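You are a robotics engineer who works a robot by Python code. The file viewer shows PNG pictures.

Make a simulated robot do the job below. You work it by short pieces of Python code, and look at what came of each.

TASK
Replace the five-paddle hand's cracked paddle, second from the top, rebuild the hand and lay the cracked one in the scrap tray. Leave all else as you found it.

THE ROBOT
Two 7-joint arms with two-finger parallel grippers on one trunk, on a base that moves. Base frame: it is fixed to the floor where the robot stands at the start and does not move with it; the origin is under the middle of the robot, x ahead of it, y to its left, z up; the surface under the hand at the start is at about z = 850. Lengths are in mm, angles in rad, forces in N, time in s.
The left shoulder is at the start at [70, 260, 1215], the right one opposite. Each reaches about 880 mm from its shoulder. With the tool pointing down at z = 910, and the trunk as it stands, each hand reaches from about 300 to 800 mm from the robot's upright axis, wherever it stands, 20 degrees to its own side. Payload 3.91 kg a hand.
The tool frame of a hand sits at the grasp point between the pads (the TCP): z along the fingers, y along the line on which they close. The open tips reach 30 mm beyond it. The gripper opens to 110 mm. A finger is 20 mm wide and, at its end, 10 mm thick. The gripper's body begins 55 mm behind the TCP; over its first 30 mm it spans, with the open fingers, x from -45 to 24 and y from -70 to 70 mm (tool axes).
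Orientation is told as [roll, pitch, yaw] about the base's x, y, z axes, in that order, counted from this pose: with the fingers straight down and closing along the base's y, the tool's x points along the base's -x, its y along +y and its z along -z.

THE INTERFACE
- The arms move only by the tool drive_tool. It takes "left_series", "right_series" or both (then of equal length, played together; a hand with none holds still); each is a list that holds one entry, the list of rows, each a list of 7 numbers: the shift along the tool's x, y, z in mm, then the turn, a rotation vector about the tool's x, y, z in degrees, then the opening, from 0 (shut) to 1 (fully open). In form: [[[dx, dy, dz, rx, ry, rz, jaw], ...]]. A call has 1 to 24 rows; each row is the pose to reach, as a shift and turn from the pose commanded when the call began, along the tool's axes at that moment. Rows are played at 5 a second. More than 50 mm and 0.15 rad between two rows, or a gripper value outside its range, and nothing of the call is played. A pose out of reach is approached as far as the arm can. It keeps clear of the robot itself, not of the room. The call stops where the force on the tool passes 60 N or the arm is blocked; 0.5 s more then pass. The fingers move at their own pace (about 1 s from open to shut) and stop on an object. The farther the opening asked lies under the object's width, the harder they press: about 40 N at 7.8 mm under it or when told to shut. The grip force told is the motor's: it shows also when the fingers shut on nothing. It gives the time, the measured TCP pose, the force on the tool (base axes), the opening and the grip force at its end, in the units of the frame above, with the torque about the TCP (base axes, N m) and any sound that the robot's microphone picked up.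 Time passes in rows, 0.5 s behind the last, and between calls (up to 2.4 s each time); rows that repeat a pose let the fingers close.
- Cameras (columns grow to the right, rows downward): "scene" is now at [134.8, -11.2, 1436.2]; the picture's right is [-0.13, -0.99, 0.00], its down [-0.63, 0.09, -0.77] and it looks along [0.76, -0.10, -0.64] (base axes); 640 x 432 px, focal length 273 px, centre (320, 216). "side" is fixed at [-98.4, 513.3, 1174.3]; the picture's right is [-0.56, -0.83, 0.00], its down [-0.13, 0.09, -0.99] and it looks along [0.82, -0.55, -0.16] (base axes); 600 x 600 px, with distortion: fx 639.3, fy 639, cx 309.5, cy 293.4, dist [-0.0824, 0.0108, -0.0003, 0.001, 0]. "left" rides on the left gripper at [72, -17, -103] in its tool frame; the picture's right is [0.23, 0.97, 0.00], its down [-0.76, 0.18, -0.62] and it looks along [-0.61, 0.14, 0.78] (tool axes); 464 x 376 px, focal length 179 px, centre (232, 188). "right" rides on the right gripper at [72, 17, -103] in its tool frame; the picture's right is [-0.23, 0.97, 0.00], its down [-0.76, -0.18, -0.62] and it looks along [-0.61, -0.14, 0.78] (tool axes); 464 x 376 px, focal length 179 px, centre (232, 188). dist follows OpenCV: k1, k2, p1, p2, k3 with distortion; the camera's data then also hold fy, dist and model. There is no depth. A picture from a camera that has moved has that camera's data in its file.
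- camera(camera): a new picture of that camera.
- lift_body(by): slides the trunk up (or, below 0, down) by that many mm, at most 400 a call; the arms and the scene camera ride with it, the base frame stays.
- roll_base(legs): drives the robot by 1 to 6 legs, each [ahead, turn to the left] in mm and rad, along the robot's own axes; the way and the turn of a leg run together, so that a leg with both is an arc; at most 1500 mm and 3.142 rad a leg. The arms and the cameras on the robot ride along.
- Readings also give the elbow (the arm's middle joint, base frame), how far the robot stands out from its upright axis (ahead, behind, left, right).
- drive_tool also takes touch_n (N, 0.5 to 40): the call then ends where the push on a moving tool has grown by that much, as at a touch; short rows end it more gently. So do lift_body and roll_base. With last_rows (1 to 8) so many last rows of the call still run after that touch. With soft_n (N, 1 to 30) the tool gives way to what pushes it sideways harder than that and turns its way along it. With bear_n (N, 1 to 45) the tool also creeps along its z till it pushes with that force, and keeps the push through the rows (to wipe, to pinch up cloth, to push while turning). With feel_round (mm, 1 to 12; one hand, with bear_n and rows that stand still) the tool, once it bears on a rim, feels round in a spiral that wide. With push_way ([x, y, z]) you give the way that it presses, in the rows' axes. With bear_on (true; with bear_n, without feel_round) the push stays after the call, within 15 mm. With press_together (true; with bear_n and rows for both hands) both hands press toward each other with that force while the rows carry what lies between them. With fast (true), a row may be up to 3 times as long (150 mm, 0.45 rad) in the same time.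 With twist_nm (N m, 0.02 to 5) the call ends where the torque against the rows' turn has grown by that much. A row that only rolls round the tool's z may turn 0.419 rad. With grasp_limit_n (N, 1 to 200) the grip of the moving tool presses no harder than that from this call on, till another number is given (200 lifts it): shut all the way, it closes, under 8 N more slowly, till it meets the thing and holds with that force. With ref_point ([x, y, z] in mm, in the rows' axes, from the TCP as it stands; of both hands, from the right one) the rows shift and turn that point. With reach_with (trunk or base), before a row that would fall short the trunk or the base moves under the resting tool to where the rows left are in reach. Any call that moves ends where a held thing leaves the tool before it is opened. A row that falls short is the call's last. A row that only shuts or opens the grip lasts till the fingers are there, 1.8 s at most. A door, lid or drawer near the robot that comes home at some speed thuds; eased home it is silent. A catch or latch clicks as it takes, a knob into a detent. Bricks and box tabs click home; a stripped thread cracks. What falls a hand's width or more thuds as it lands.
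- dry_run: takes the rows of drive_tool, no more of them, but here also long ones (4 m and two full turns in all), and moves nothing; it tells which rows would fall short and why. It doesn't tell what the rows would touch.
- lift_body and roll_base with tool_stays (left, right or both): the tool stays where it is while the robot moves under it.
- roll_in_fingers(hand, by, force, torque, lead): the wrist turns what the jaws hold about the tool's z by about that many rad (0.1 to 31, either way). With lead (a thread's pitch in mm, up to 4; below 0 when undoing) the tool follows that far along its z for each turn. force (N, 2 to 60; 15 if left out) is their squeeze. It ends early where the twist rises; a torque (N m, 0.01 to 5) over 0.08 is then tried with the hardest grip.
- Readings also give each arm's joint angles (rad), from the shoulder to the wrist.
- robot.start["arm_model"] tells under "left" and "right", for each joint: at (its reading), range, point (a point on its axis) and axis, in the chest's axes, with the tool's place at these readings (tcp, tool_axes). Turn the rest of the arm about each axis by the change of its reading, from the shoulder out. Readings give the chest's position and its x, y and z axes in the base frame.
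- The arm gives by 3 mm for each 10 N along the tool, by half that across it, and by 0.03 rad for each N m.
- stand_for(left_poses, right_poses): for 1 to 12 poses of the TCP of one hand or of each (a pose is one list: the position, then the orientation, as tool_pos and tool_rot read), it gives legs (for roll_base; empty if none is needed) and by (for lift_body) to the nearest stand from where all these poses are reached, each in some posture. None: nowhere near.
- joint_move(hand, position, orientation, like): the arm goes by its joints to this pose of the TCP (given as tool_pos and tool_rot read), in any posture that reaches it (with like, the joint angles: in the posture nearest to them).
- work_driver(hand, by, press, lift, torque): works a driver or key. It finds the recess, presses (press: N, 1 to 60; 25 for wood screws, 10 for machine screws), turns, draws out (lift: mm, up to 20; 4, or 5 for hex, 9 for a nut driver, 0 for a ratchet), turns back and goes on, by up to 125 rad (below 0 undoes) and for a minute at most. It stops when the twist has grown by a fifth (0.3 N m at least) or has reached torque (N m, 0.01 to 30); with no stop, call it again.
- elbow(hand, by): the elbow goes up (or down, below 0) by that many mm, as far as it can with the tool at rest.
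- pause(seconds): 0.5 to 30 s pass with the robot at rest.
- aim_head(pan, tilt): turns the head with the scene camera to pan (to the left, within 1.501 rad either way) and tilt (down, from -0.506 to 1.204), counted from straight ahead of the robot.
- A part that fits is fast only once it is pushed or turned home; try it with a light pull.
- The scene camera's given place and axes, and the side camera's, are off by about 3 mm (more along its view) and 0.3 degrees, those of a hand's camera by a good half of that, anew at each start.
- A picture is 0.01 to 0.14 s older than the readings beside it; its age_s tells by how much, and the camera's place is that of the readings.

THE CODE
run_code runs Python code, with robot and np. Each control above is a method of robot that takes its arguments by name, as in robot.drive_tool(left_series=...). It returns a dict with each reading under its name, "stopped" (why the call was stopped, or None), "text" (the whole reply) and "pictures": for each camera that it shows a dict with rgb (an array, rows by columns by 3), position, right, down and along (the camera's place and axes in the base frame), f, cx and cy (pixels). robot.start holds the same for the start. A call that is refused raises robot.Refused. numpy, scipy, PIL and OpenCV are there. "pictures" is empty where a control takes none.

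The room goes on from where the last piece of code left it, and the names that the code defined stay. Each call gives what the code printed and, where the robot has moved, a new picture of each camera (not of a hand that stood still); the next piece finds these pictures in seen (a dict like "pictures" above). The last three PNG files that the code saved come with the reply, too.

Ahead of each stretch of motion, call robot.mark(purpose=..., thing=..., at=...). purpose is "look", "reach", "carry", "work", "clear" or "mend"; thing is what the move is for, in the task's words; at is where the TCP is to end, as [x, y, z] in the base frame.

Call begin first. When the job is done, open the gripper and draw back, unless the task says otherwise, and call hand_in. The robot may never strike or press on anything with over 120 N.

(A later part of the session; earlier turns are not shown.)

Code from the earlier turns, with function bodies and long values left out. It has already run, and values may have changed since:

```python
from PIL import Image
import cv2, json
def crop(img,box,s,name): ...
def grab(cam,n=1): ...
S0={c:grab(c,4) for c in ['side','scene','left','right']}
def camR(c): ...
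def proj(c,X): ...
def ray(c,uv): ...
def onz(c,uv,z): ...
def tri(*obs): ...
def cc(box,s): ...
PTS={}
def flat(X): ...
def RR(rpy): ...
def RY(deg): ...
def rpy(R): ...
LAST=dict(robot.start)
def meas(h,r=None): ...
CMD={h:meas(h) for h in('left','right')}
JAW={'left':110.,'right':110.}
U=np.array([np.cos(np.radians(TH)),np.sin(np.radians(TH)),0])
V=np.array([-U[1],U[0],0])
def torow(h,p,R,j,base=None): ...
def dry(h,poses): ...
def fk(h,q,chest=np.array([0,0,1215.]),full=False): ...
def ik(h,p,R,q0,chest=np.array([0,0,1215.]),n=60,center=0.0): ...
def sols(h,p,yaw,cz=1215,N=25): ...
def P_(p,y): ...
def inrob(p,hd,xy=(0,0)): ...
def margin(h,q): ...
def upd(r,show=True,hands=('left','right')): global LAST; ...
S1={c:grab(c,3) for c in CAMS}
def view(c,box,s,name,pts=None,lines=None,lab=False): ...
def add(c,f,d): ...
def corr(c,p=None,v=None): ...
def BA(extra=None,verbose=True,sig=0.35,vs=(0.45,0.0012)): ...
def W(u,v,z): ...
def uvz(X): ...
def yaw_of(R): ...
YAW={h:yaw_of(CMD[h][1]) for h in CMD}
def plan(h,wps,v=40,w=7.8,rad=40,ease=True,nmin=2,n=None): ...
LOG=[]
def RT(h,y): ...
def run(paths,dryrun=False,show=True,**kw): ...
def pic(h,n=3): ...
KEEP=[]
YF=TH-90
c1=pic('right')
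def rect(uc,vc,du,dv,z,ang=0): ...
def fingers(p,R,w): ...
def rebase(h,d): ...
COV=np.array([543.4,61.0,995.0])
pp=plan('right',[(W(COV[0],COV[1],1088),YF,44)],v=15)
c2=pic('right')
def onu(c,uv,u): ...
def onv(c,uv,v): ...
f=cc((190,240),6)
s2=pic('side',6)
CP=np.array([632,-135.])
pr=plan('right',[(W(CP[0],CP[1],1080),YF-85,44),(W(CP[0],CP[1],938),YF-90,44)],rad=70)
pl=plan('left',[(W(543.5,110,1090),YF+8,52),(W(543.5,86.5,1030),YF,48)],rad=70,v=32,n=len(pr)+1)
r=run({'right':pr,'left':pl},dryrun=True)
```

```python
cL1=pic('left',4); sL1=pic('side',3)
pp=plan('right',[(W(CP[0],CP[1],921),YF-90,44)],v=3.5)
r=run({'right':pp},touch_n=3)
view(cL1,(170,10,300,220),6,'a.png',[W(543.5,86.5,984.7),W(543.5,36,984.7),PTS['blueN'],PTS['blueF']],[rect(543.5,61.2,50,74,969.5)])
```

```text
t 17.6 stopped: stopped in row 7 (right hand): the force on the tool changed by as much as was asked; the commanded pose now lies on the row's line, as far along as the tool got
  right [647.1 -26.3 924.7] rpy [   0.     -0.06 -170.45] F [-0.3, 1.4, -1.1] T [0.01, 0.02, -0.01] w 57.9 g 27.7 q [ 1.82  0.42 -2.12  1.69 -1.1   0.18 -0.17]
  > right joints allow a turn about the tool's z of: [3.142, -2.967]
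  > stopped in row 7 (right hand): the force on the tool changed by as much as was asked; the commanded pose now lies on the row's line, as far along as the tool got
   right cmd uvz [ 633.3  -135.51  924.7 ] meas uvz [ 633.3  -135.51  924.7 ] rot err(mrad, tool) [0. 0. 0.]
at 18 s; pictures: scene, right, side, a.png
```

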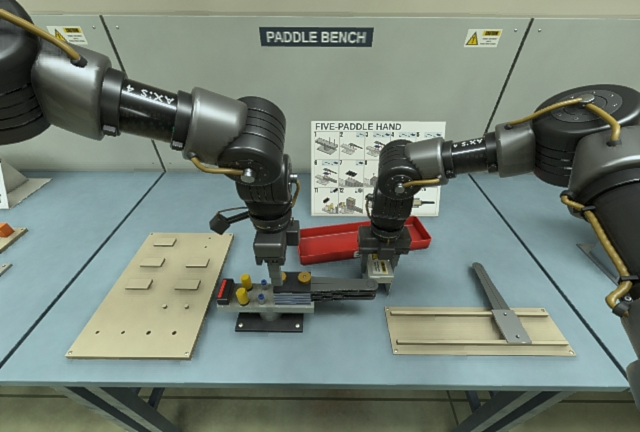

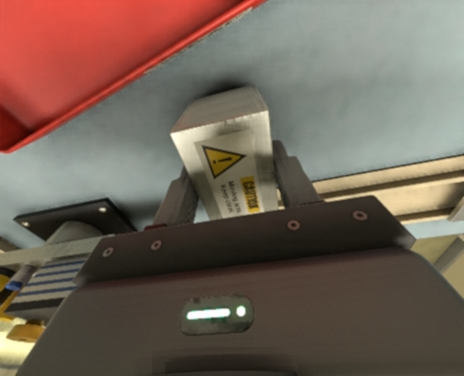

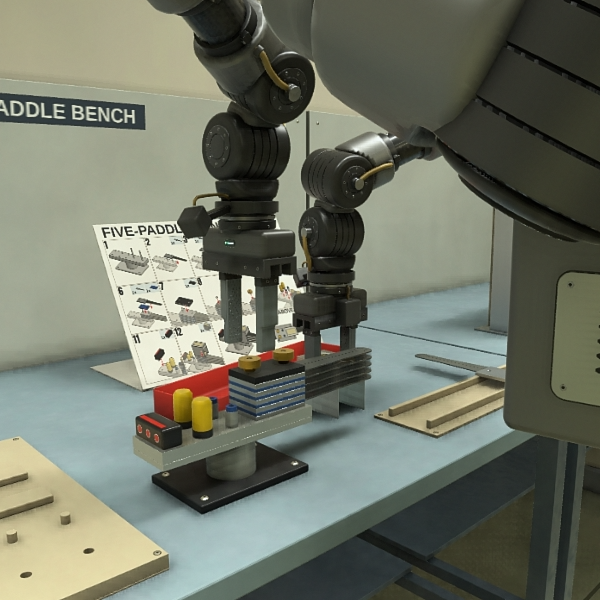

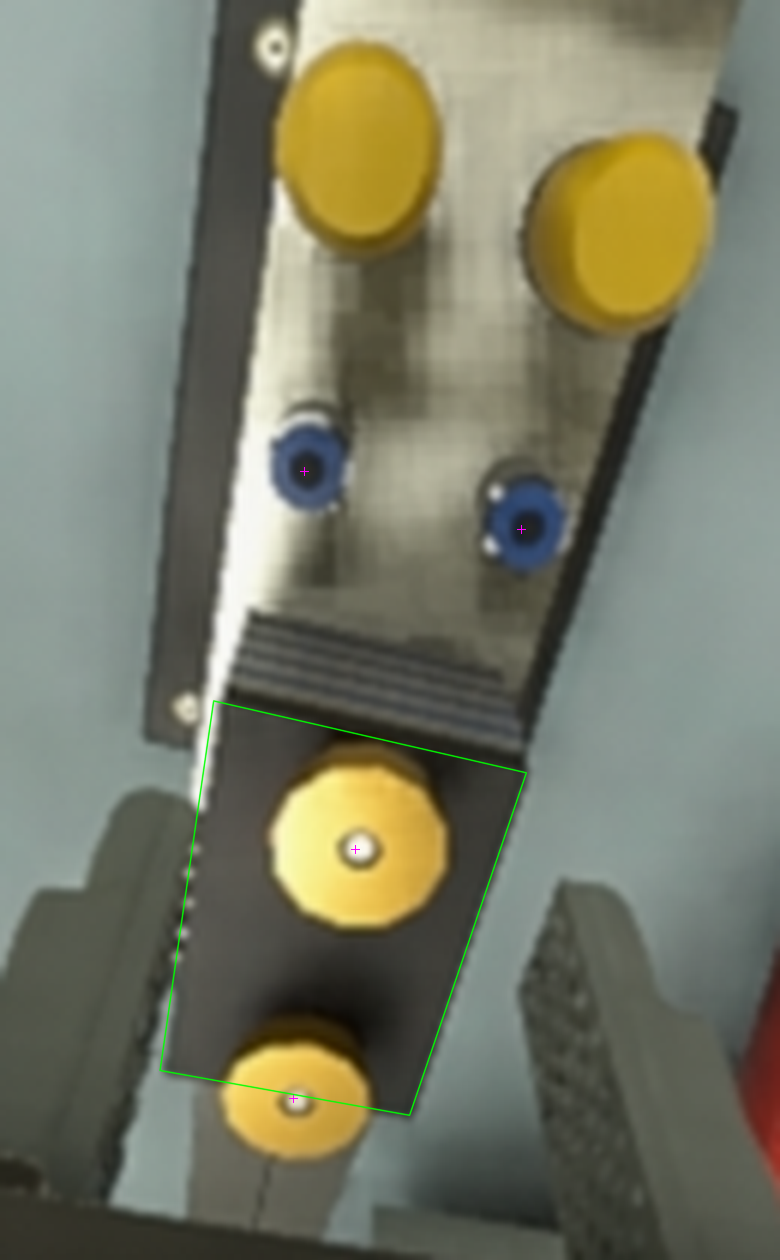

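```python
CMD['right']=(W(632,-135,925.2),RY(YF-90)); YAW['right']=YF-90
COVPARK=np.array([632,-135,925.2]); cCovPark=pic('right')
for S,r_ in((S0,robot.start),):
    for h in('left','right'): S[h]['meas']=meas(h,r_)
S1['left']['meas']=(np.array([440.6,499.9,1146.1]),RR([-0.002,-0.001,0.31])); S1['right']['meas']=(np.array([504.1,129.8,1172.7]),RR([0,0,0.311]))
KEEP+= [S0['left'],S0['right'],S1['left'],S1['right']]
def mount():
    # both hands are mirror images: pool them
    ps=[];Rs=[]; M=np.diag([1,-1,1.]); Mx=np.diag([-1,1,1.]); seen_=set()
    for c in KEEP:
        if 'meas' not in c: continue
        key=tuple(c['position'])
        if key in seen_: continue
        seen_.add(key)
        p,R=c['meas']; t=R.T@(c['position']-p); Q=camR(c)@R
        if c['name']=='right': t=M@t; Q=Mx@Q@M
        ps.append(t); Rs.append(Q)
    t=np.mean(ps,0); Uu,_,Vv=np.linalg.svd(np.mean(Rs,0)); Q=Uu@Vv
    print('mount',len(ps),t,np.std(ps,0),Q.ravel()*100)
    return {'left':(t,Q),'right':(M@t,Mx@Q@M)}
MNT=mount()
def withpose(c,pose):
    t,Q=MNT[c['name']]; p,R=pose; d=dict(c); d['position']=p+R@t; d['right'],d['down'],d['along']=Q@R.T; KEEP2.append(d); return d
KEEP2=[]
f=cc((170,10),6)
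add(cL1,f,dict(nutA=(359.5,848),nutB=(296.5,1100),blueN=(308,468),blueF=(525,526),scrNL=(274,47),scrNR=(188,708)))
add(s2,cc((222,342),14),dict(nutA=(385,230),nutB=(859,122)))
add(c1,cc((140,0),5),dict(blueN=(283,316),blueF=(470,260)))
add(c2,cc((130,0),5),dict(blueN=(375,304),blueF=(529,261)))
BA(flat,verbose=['nutA','nutB','blueN','blueF','scrNL','scrNR','pin1','pin2','spN','spF'])
d=corr(withpose(cL1,cL1['cmd']))
for uv in [(359.5,848),(296.5,1100)]: print('in CMD frame',uvz(onz(d,f(*uv),985.3)))
# nut diameter
print(np.linalg.norm(onz(d,f(272,845),985.3)-onz(d,f(448,852),985.3)))
```

```text
mount 9 [  71.86  -17.11 -103.01] [0.59 1.01 0.65] [ 22.75  97.38  -0.02 -76.16  17.79 -62.32 -60.68  14.19  78.21]
scrNL [467.78 262.39 859.9 ] uv [505.46 179.38] maxres 0.39
scrNR [489.24 138.19 860.01] uv [505.57  53.34] maxres 0.32
blueN [496.72 214.34 942.02] uv [525.84 127.13] maxres 0.57
blueF [531.87 220.36 942.35] uv [561.5 127.1] maxres 0.55
spN [ 542.16 -326.42  872.87] uv [ 479.05 -413.52] maxres 0.27
spF [ 592.03 -317.38  872.89] uv [ 529.73 -413.05] maxres 0.2
pin1 [483.57 399.01 873.08] uv [544.16 311.35] maxres 0.54
pin2 [475.16 448.35 873.02] uv [544.22 361.4 ] maxres 0.46
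nutA [521.49 177.42 984.31] uv [544.01  86.54] maxres 0.17
nutB [530.16 127.05 984.3 ] uv [544.01  35.43] maxres 0.06
scene [ 0.42  2.83 -0.59  4.82 -4.01  4.74]
side [-0.4   0.02 -1.01  0.6   1.52  1.45]
left [ 0.19  0.56 -0.33 -3.86 -1.34  0.77]
right [-1.29  0.   -0.54 -0.31  0.97  1.31]
in CMD frame [542.03  84.93 985.3 ]
in CMD frame [542.04  33.81 985.3 ]
26.65299486002074
at 18 s; pictures: none, as the robot has not moved
```

```python
def fedges(p,R,w,hw=10):
    L=[]
    for sy in(-1,1):
        y=sy*w/2
        L.append([p+R@[x,y,z] for x,z in[(hw,-25),(hw,30),(-hw,30),(-hw,-25)]])
    return L
d=withpose(cL1,cL1['cmd'])
view(d,(150,130,320,235),9,'a.png',None,fedges(*cL1['cmd'],48.1))
d=withpose(S0['left'],S0['left']['meas'])
view(d,(90,115,370,235),5.5,'b.png',None,fedges(*S0['left']['meas'],110))
view(sL1,(205,250,305,375),9,'c.png',None,fedges(*cL1['cmd'],48.1))
```

```text
at 18 s; pictures: a.png, b.png, c.png
```

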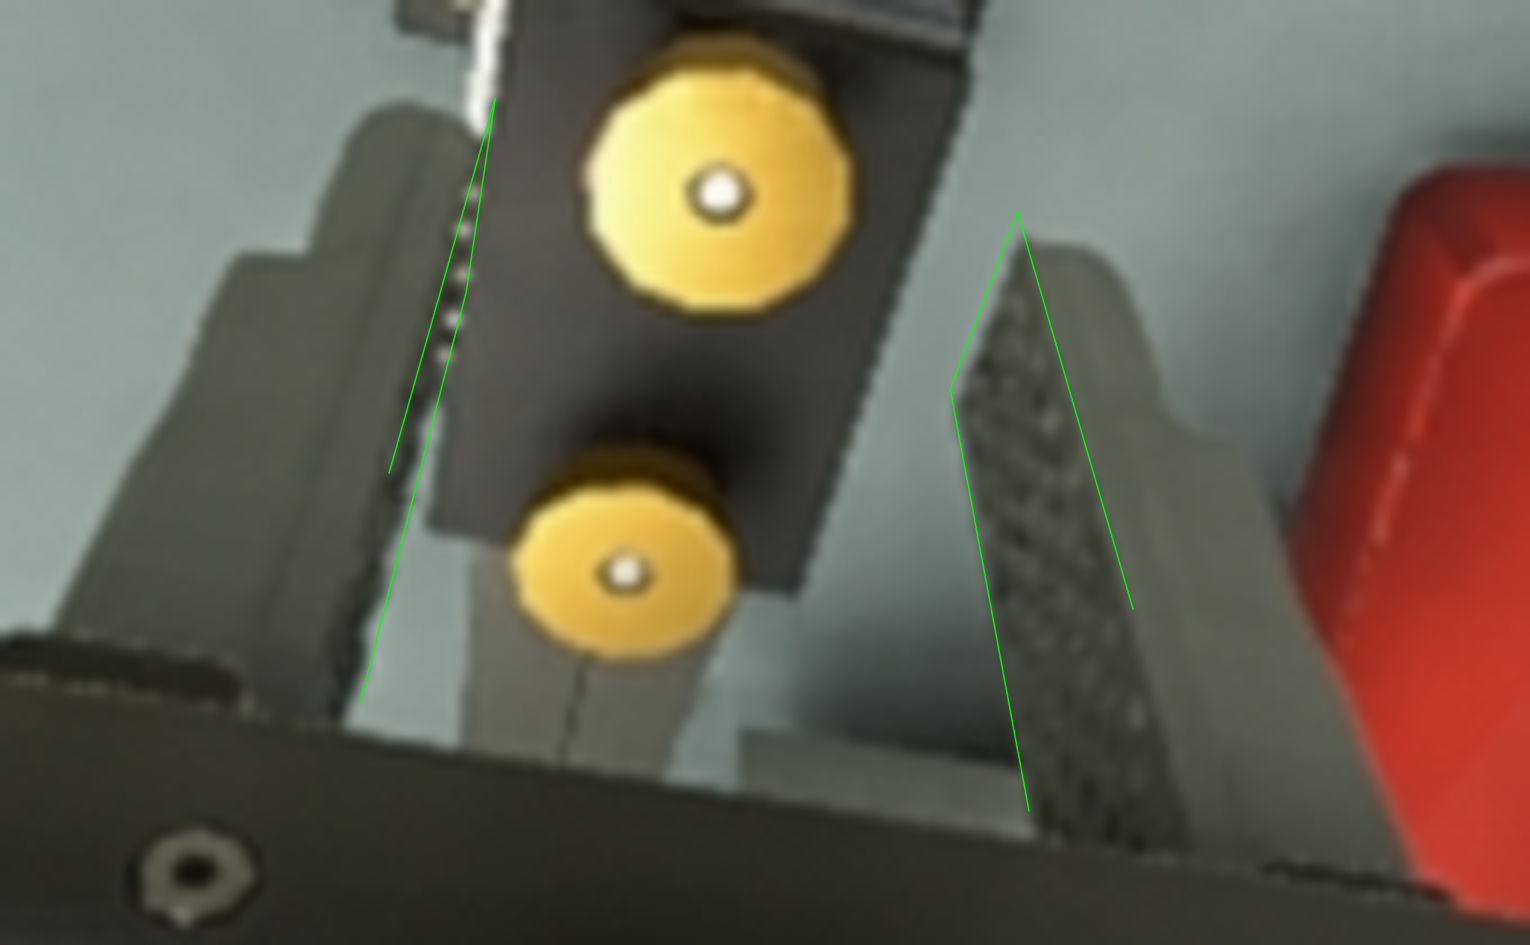

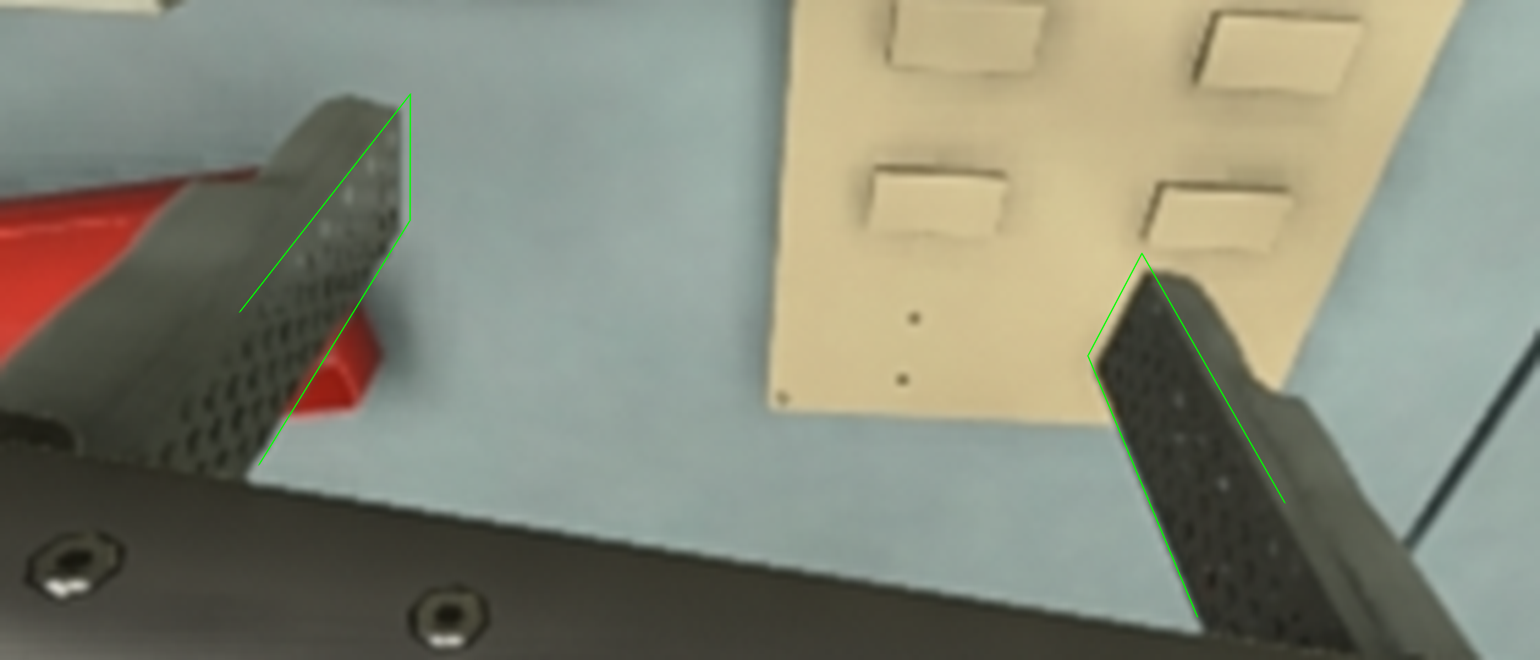

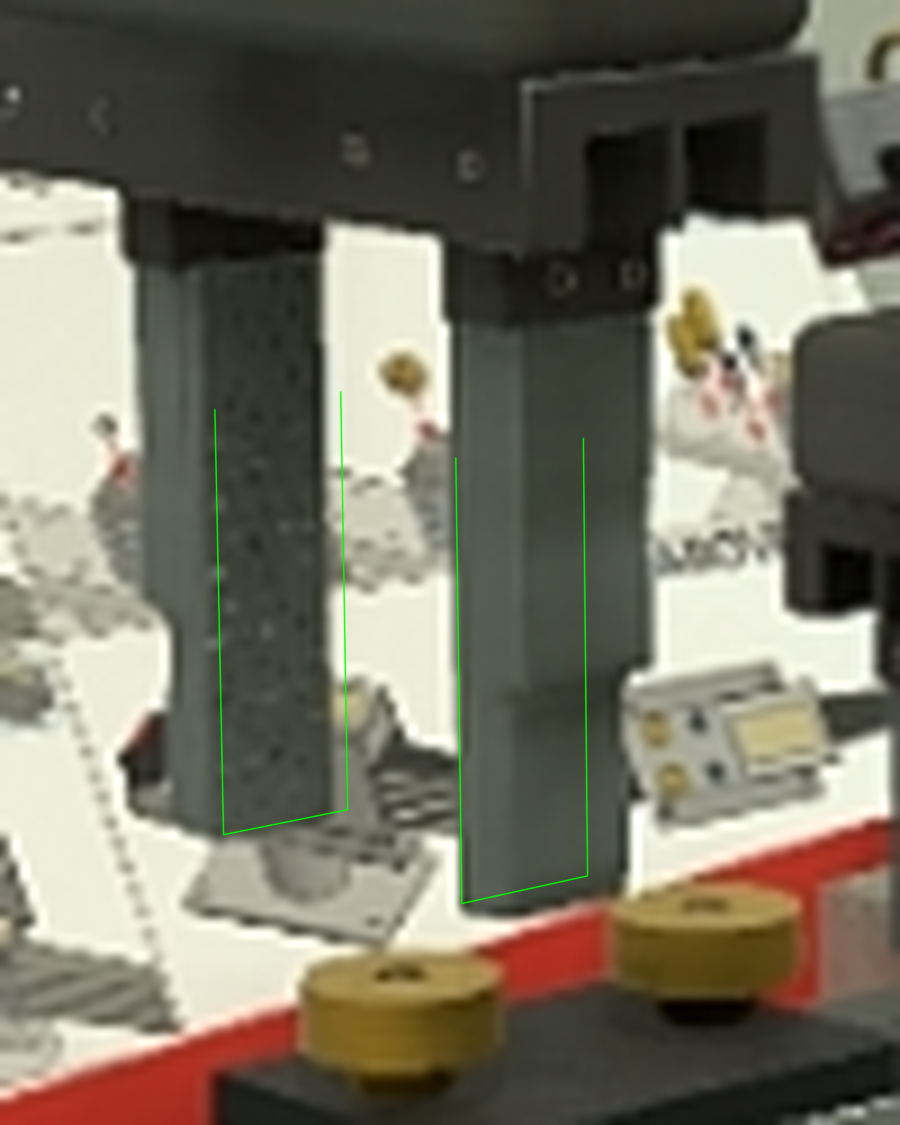

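```python
def run(paths,dryrun=False,show=True,**kw):
    N=max(len(p) for p in paths.values())
    paths={h:list(p)+[p[-1]]*(N-len(p)) for h,p in paths.items()}
    if dryrun:
        idx=np.unique(np.linspace(0,N-1,min(N,24)).round().astype(int))
        r=robot.dry_run(**{h+'_series':[[torow(h,p[i][:3],RT(h,p[i][3]),p[i][4]) for i in idx]] for h,p in paths.items()}); print(N,'rows;',r['text']); return r
    k=int(np.ceil(N/24)); cuts=np.linspace(0,N,k+1).round().astype(int)
    for a,b in zip(cuts[:-1],cuts[1:]):
        r=robot.drive_tool(**{h+'_series':[[torow(h,x[:3],RT(h,x[3]),x[4]) for x in p[a:b]]] for h,p in paths.items()},**kw)
        for h,p in paths.items():
            x=p[b-1]; JAW[h]=x[4]; m=meas(h,r)
            if 'short' in r['text'] or any(k_ in kw for k_ in('bear_n','soft_n')):
                CMD[h]=m; y=yaw_of(m[1]); YAW[h]=y+360*round((x[3]-y)/360)
            elif r['stopped']:
                Q=np.array([np.r_[CMD[h][0],YAW[h],x[4]]]+p[a:b]); D=np.concatenate([np.linspace(Q[i],Q[i+1],60) for i in range(len(Q)-1)])
                y=D[np.argmin(np.linalg.norm(D[:,:3]-m[0],axis=1))]; CMD[h]=(y[:3].copy(),RT(h,y[3])); YAW[h]=y[3]
            else:
                CMD[h]=(x[:3].copy(),RT(h,x[3])); YAW[h]=x[3]
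            LOG.append((h,CMD[h],m,r['stopped'],r['t']))
        upd(r,show and (b==N or bool(r['stopped'])),list(paths))
        if r['stopped']: break
    if show:
        for h in paths:
            m=meas(h); print('  ',h,'cmd uvz',uvz(CMD[h][0]),'meas uvz',uvz(m[0]),'rot err(mrad, tool)',1e3*cv2.Rodrigues(CMD[h][1].T@m[1])[0].ravel(),'F uvz',uvz(r[h+'_wrist_force']))
    return r
def hold(h,j,n=1): return [np.r_[CMD[h][0],YAW[h],j]]*n
pre=hold('right',76,2); JAW['right']=76
pr=pre+plan('right',[(W(632,-135,1000),YF-90,76),(W(600,-205,1050),YF-125,76)],rad=35)
robot.mark(purpose='clear',thing="the hand's cover",at=list(W(600,-205,1050)))
run({'right':pr})
rebase('left',(1.7,0.9,-0.5))
NA=np.array([543.9,86.5]); NB=np.array([543.9,35.8])
robot.mark(purpose='reach',thing="the first thumb nut",at=list(W(*NA,1003.5)))
run({'left':plan('left',[(W(*NA,1003.5),YF,36)],v=14)})
cL2=pic('left',3); sL2=pic('side',3)
d=withpose(cL2,cL2['cmd'])
view(d,(170,120,310,235),9,'a.png',[W(*NA,984.3),W(*NB,984.3)],fedges(*cL2['cmd'],LAST['left_grip_width']))
view(sL2,(215,320,315,400),12,'b.png',None,fedges(*cL2['cmd'],36))
```

```text
t 20.4 stopped: None
  right [ 625.9  -99.2 1050.1] rpy [ -0.29  -0.17 154.64] F [-1.0, -0.7, 0.7] T [-0.03, 0.03, -0.01] w 75.8 g 0.1 q [ 2.11  0.63 -2.08  1.92 -1.26  0.35  0.42]
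  > right joints allow a turn about the tool's z of: [2.618, -3.491]
   right cmd uvz [ 600. -205. 1050.] meas uvz [ 600.06 -203.76 1050.1 ] rot err(mrad, tool) [ 5.  -3.   1.9] F uvz [-1.1  -0.52  0.7 ]
t 21.8 stopped: None
  left [ 519.8  176.5 1004.1] rpy [ -0.11   0.   -80.39] F [-0.2, 0.1, -0.4] T [-0.03, 0.01, -0.01] w 40.2 g 0.1 q [ 2.04 -0.02 -2.09  1.74 -0.98  0.39  1.6 ]
  > left joints allow a turn about the tool's z of: [4.712, -1.396]
   left cmd uvz [ 543.9   86.5 1003.5] meas uvz [ 542.18   85.92 1004.1 ] rot err(mrad, tool) [2.   0.   2.37] F uvz [-0.18  0.13 -0.4 ]
at 22 s; pictures: scene, right, left, side, a.png, b.png
```

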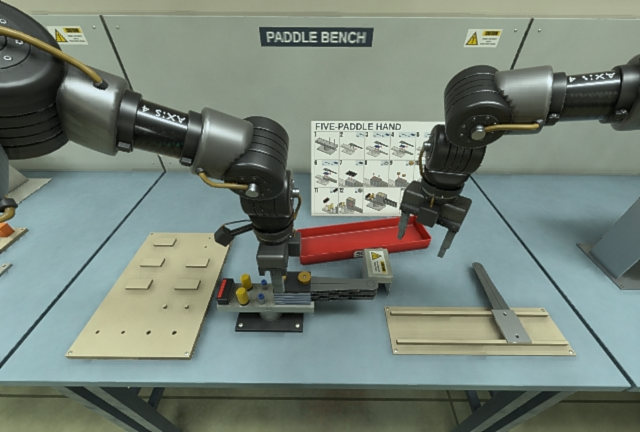

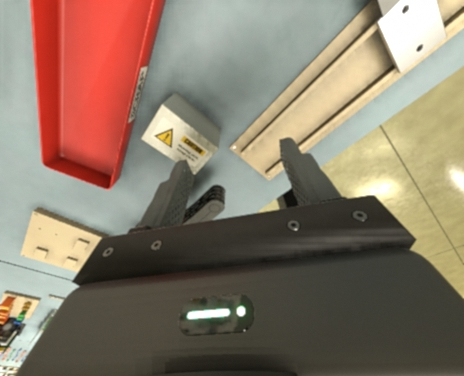

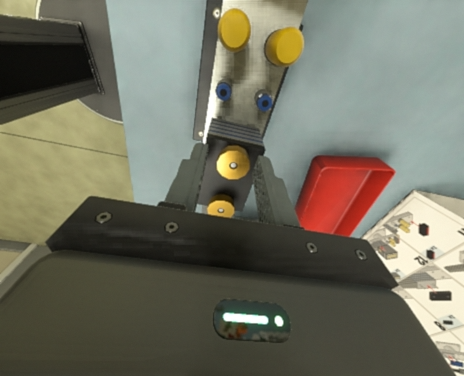

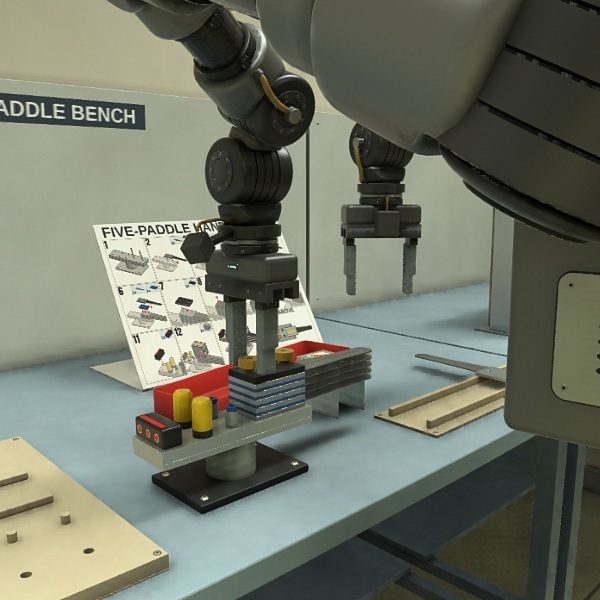

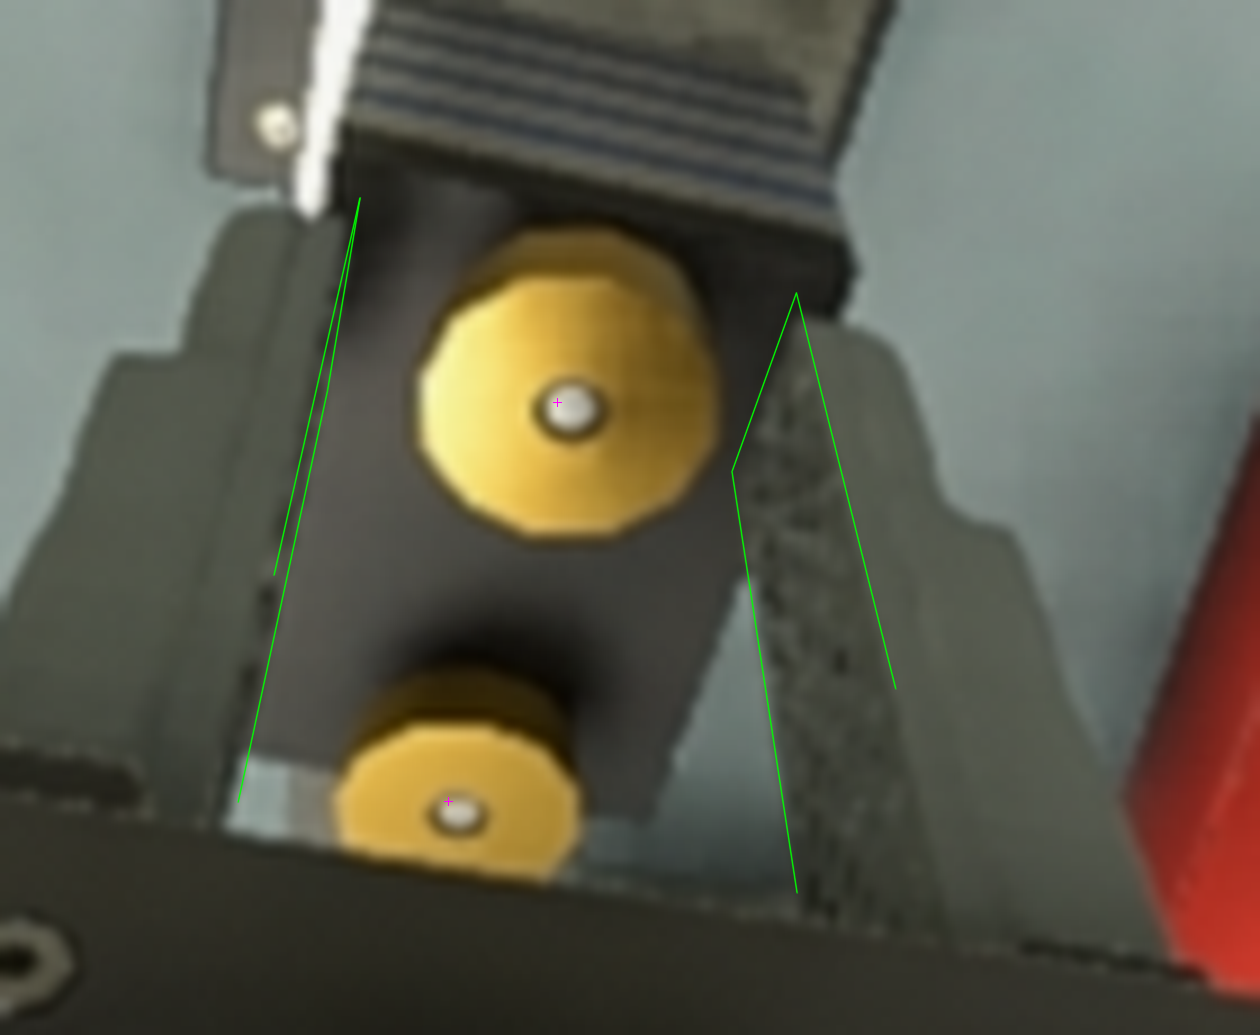

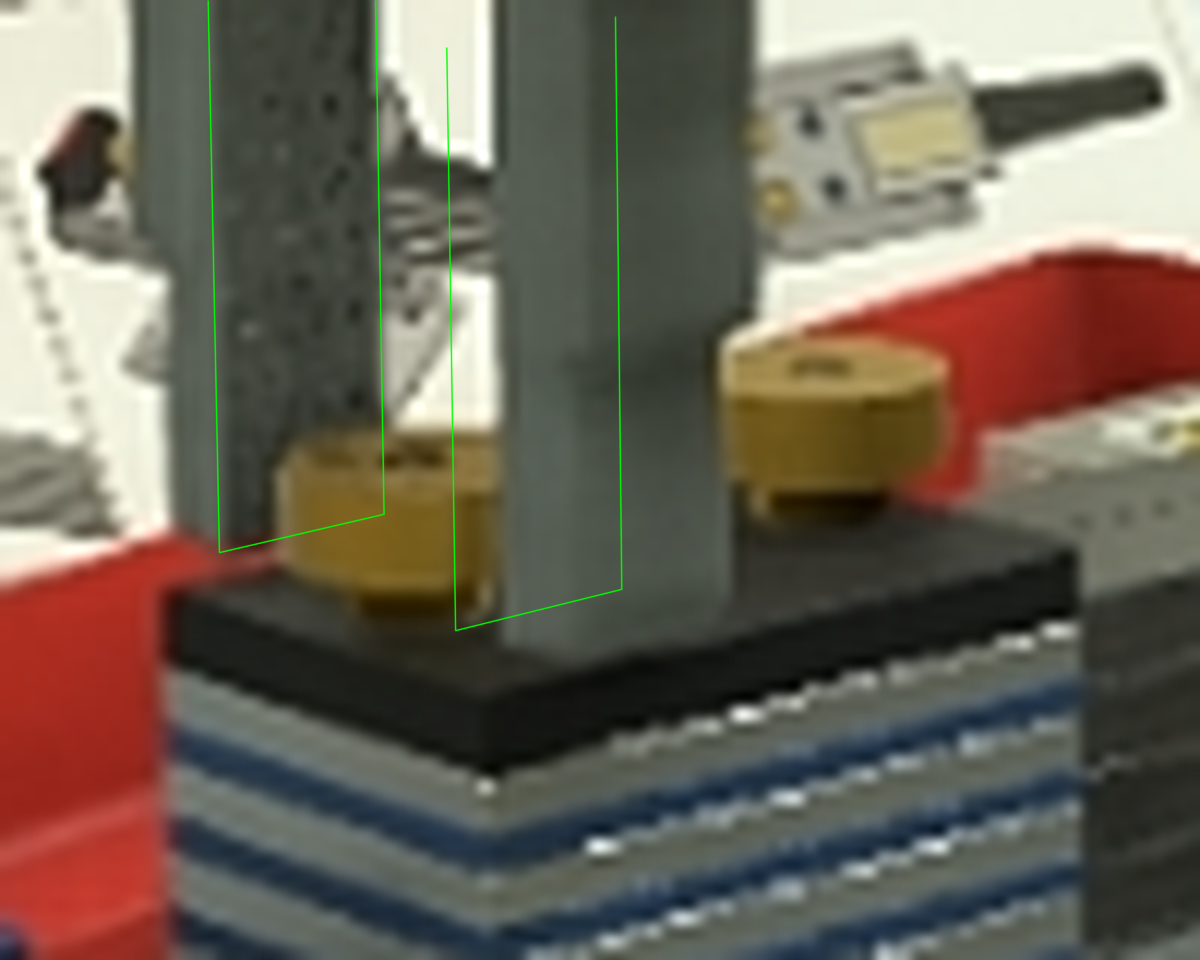

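```python
cR3=pic('right',3)
rebase('left',(-1.0,0,0))
robot.mark(purpose='work',thing="the first thumb nut",at=list(W(*NA,1015)))
run({'left':[np.r_[W(543.9,86.7,1003.5),YF,15]]*2},grasp_limit_n=25)
cNutA0=pic('left',3)
r=robot.roll_in_fingers(hand='left',by=-31,force=25,torque=1.0,lead=-1.0)
upd(r,hands=['left']); print(uvz(r['left_tool_pos']))
```

```text
t 22.7 stopped: None
  left [ 520.2  176.7 1003.9] rpy [ -0.23   0.11 -80.39] F [-0.2, 0.9, 0.7] T [0.03, -0.04, -0.02] w 25.3 g 23.1 q [ 2.04 -0.01 -2.09  1.73 -0.98  0.39  1.59]
  > left joints allow a turn about the tool's z of: [4.712, -1.396]
   left cmd uvz [ 543.9   86.7 1003.5] meas uvz [ 542.61   86.05 1003.9 ] rot err(mrad, tool) [4.   2.   2.37] F uvz [-0.04  0.92  0.7 ]
t 91.7 stopped: None
  left [ 520.3  179.8 1006.6] rpy [  0.17   0.06 -20.51] F [-0.6, 0.4, -0.8] T [0.02, 0.02, 0.01] w 39.0 g 0.0 q [ 1.78  0.06 -1.68  1.67 -1.46  0.2   2.51]
  > fingers rolled: -16.755
  > strokes: 6
[ 543.23   89.09 1006.6 ]
at 92 s; pictures: scene, left, side
```

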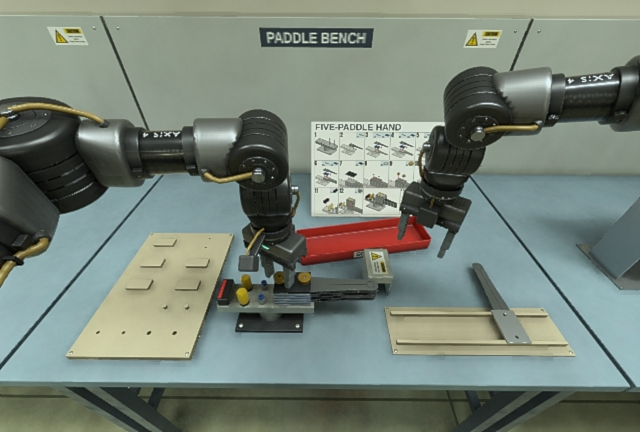

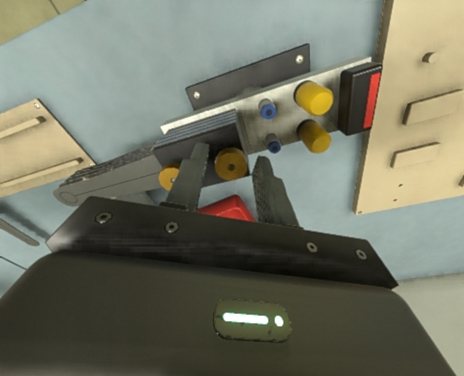

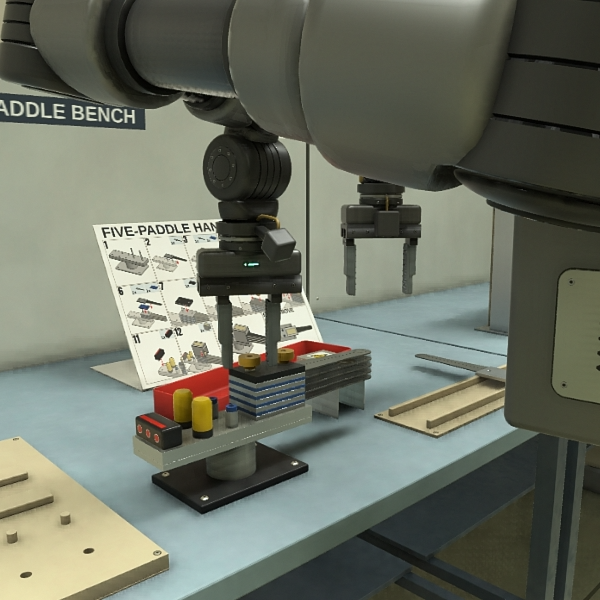

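```python
print(LAST['text'])
CMD['left']=meas('left'); YAW['left']=yaw_of(CMD['left'][1]); JAW['left']=39
cL3=pic('left',3); sL3=pic('side',4)
def both(ims,name): Image.fromarray(np.hstack(ims)).save(name)
both([view(s2,(232,342,300,380),11,None),view(sL3,(232,342,300,380),11,None)],'a.png')
def toolview(c,box,s,name,pts=None,lines=None):
    d=withpose(c,(np.zeros(3),np.eye(3))); return view(d,box,s,name,pts,lines)
def intool(c,uv,z):
    d=corr(withpose(c,(np.zeros(3),np.eye(3)))); return onz(d,uv,z)
both([toolview(c,(200,130,270,195),11,None,[[0,0,19.2]]) for c in(cNutA0,cL3)],'b.png')
view(cL3,(0,30,464,230),3.3,'c.png',PTS)
```

```text
t: 91.7
left_tool_pos: [520.3, 179.8, 1006.6]
left_tool_rot: [0.003, 0.001, -0.358]
left_wrist_force: [-0.6, 0.4, -0.8]
left_mean force: [-0.19, 0.01, 0.07]
left_ft_torque: [0.02, 0.02, 0.01]
left_grip_width: 39.0
left_grasp_force: 0.0
left_joint angles: [1.78, 0.063, -1.679, 1.667, -1.459, 0.197, 2.506]
left_elbow: [409.0, 385.9, 1292.7]
right_tool_pos: [626.4, -101.3, 1049.0]
right_tool_rot: [-0.003, -0.003, 2.7]
right_wrist_force: [0.2, -0.8, 0.5]
right_mean force: [0.14, -0.25, 0.1]
right_ft_torque: [-0.01, -0.03, 0.02]
right_grip_width: 75.8
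right_grasp_force: 0.0
right_joint angles: [2.107, 0.628, -2.075, 1.923, -1.258, 0.344, 0.419]
right_elbow: [542.5, -320.7, 1368.7]
trunk travel left (down, up): [-728.0, 212.0]
robot x, y, heading: [59.9, 6.7, 0.307]
stands out: [565.0, 284.0, 326.0, 538.0]
chest position: [64.4, 8.8, 1217.1]
chest axes: [[0.9522, 0.3055, -0.0002], [-0.3055, 0.9522, 0.0001], [0.0002, -0.0001, 1.0]]
head pan, tilt: [-0.134, 0.691]
fingers rolled: -16.755
strokes: 6
at 92 s; pictures: a.png, b.png, c.png
```

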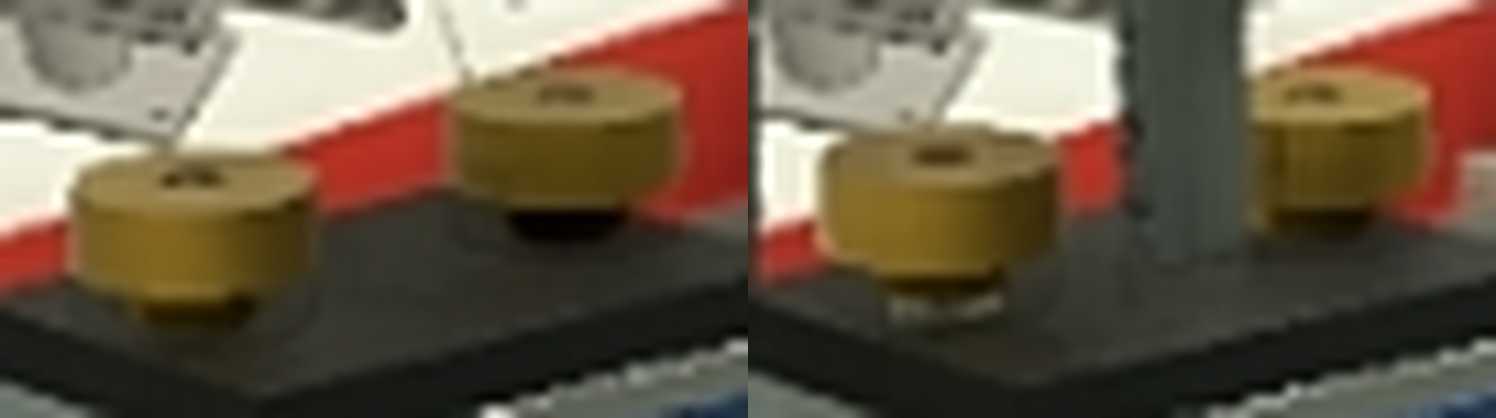

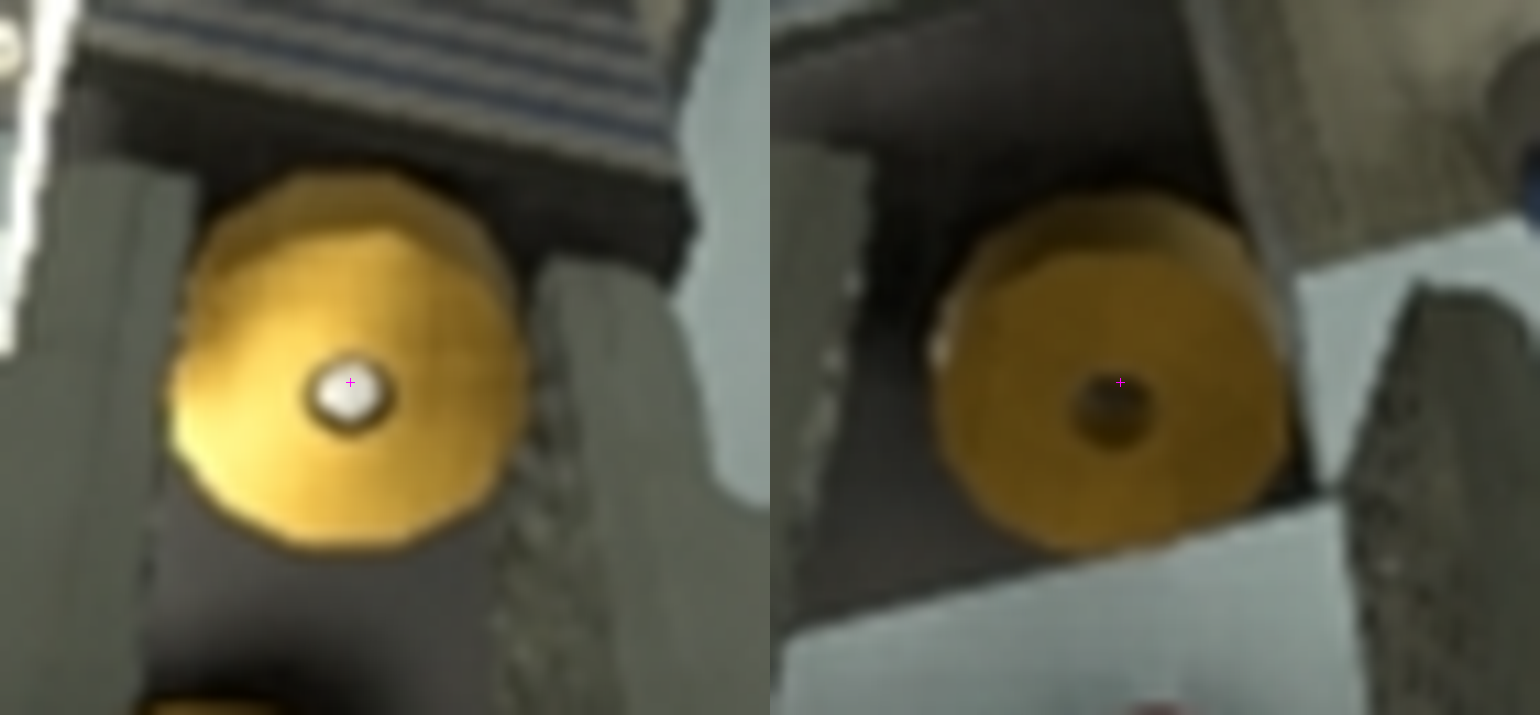

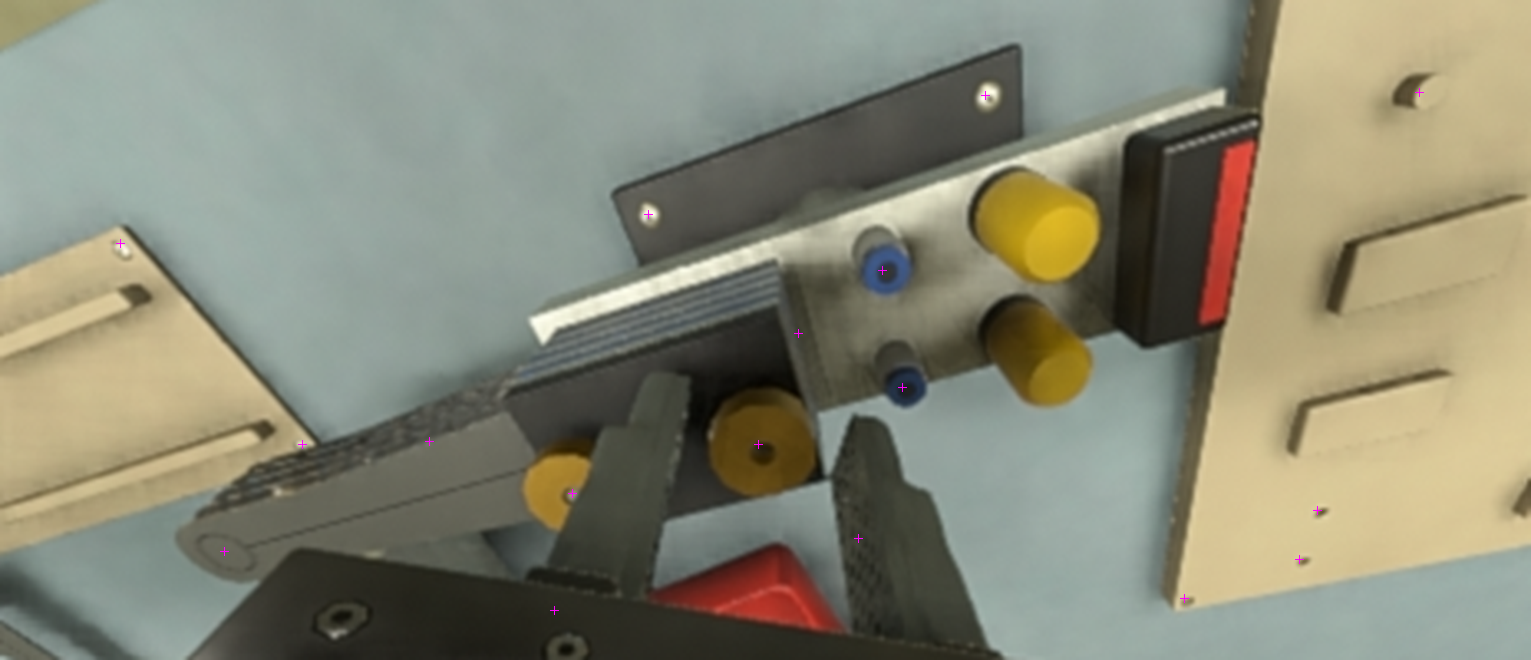

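```python
def roll(h,**kw):
    r=robot.roll_in_fingers(hand=h,**kw); upd(r,hands=[h]); print(uvz(r[h+'_tool_pos']))
    CMD[h]=meas(h); y=yaw_of(CMD[h][1]); YAW[h]=y+360*round((YAW[h]-y)/360); JAW[h]=r[h+'_grip_width']; return r
r=roll('left',by=-31,force=15,lead=-1.0)
cL4=pic('left',3); sL4=pic('side',4)
both([view(sL4,(222,322,300,380),10,None),toolview(cL4,(200,137,270,195),10,None,[[0,0,19.2]])],'a.png')
```

```text
t 159.3 stopped: it has come off its thread and is still held
  left [ 520.9  179.6 1014.6] rpy [   0.23    0.8  -124.96] F [-0.2, 0.6, -0.1] T [0.01, 0.04, 0.01] w 25.2 g 12.1 q [ 1.94  0.04 -1.9   1.71 -1.22  0.31  0.75]
  > fingers rolled: -11.781
  > strokes: 6
  > stopped: it has come off its thread and is still held
[ 543.79   88.79 1014.6 ]
at 159 s; pictures: scene, left, side, a.png
```

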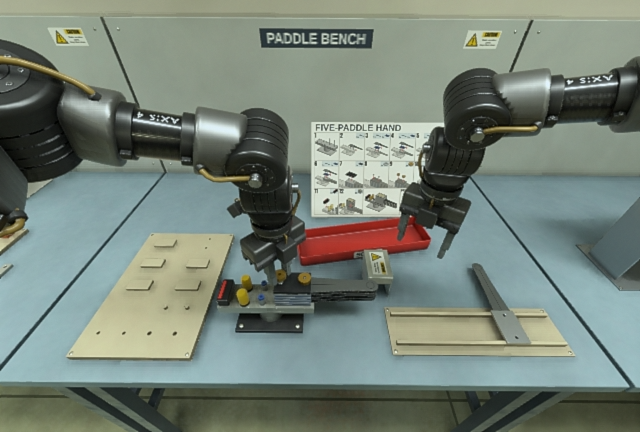

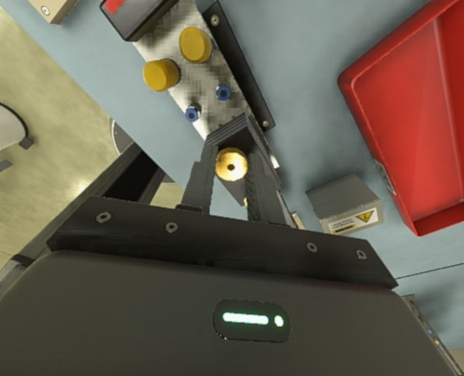

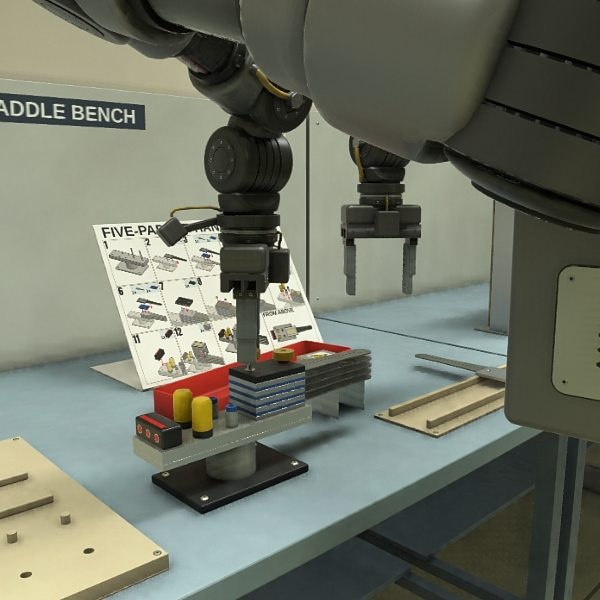

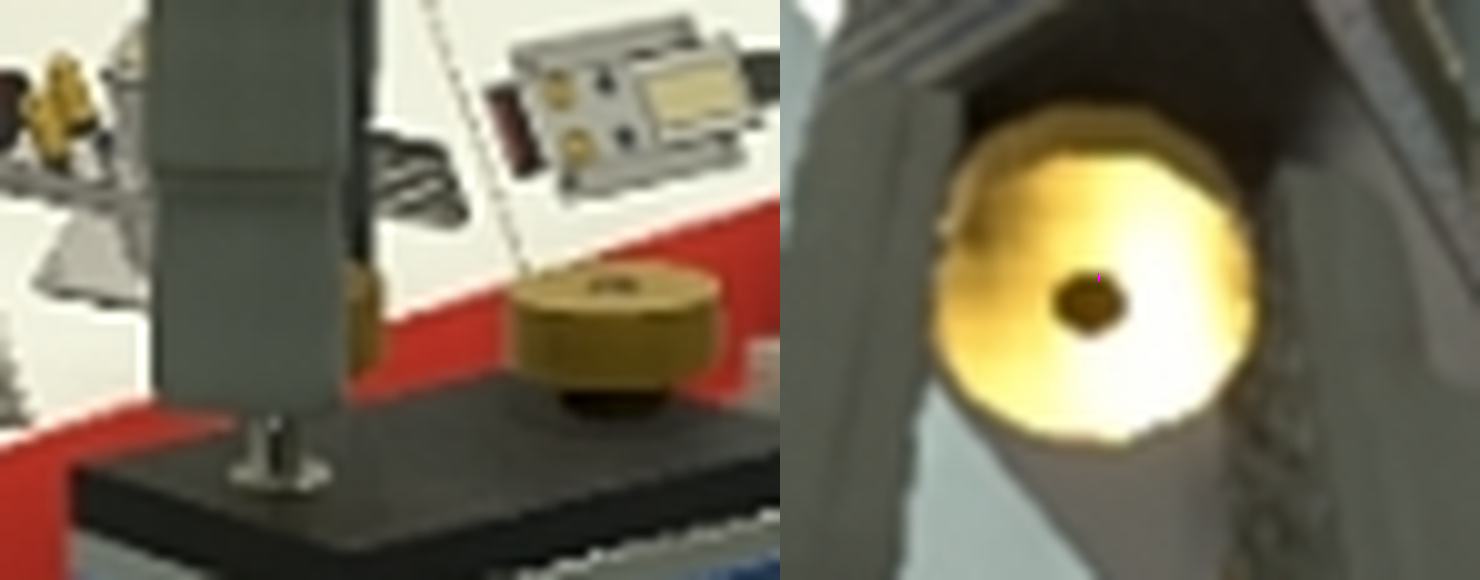

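```python
JAW['left']=10
cur=uvz(CMD['left'][0]); y0=YAW['left']
PA=np.array([457,322.]); PB=np.array([457,377.])
pl=plan('left',[(W(cur[0],cur[1],1050),y0,10,18),(W(*PA,1020),y0,10),(W(*PA,906),y0,10,32)],rad=[16,70])
r=run({'left':pl},dryrun=True)
if 'short' not in r['text']:
    robot.mark(purpose='carry',thing="the first thumb nut",at=list(W(*PA,897)))
    r=run({'left':pl},grasp_limit_n=15)
    if not r['stopped']:
        r=run({'left':plan('left',[(W(*PA,892),y0,10)],v=2.5,ease=False)},touch_n=2.5)
        cA=pic('left',3); sA=pic('side',3)
        both([view(sA,(215,335,315,395),8,None),toolview(cA,(190,130,280,190),8,None,[[0,0,19.2]])],'a.png')
```

```text
13 rows; every row is in reach
t 162.5 stopped: None
  left [395.3 393.4 905.5] rpy [  -0.11   -0.11 -124.9 ] F [-1.0, 0.3, -0.8] T [-0.05, 0.04, 0.02] w 25.2 g 11.9 q [ 1.78  0.66 -2.09  2.14 -1.15 -0.06  0.5 ]
  > left joints allow a turn about the tool's z of: [3.491, -2.443]
   left cmd uvz [457. 322. 906.] meas uvz [456.21 320.77 905.5 ] rot err(mrad, tool) [ 2. -2. -1.] F uvz [-0.93  0.47 -0.8 ]
t 163.8 stopped: stopped in row 4 (left hand): the force on the tool changed by as much as was asked; the commanded pose now lies on the row's line, as far along as the tool got
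  left [395.7 393.7 900.2] rpy [  -0.11   -0.11 -124.9 ] F [-0.2, -0.2, 0.5] T [0.0, -0.01, 0.0] w 24.9 g 11.9 q [ 1.76  0.66 -2.09  2.13 -1.15 -0.07  0.5 ]
  > left joints allow a turn about the tool's z of: [3.491, -2.443]
  > stopped in row 4 (left hand): the force on the tool changed by as much as was asked; the commanded pose now lies on the row's line, as far along as the tool got
   left cmd uvz [457.   322.   900.19] meas uvz [456.66 321.   900.2 ] rot err(mrad, tool) [ 2. -2. -1.] F uvz [-0.23 -0.16  0.5 ]
at 164 s; pictures: scene, left, side, a.png
```

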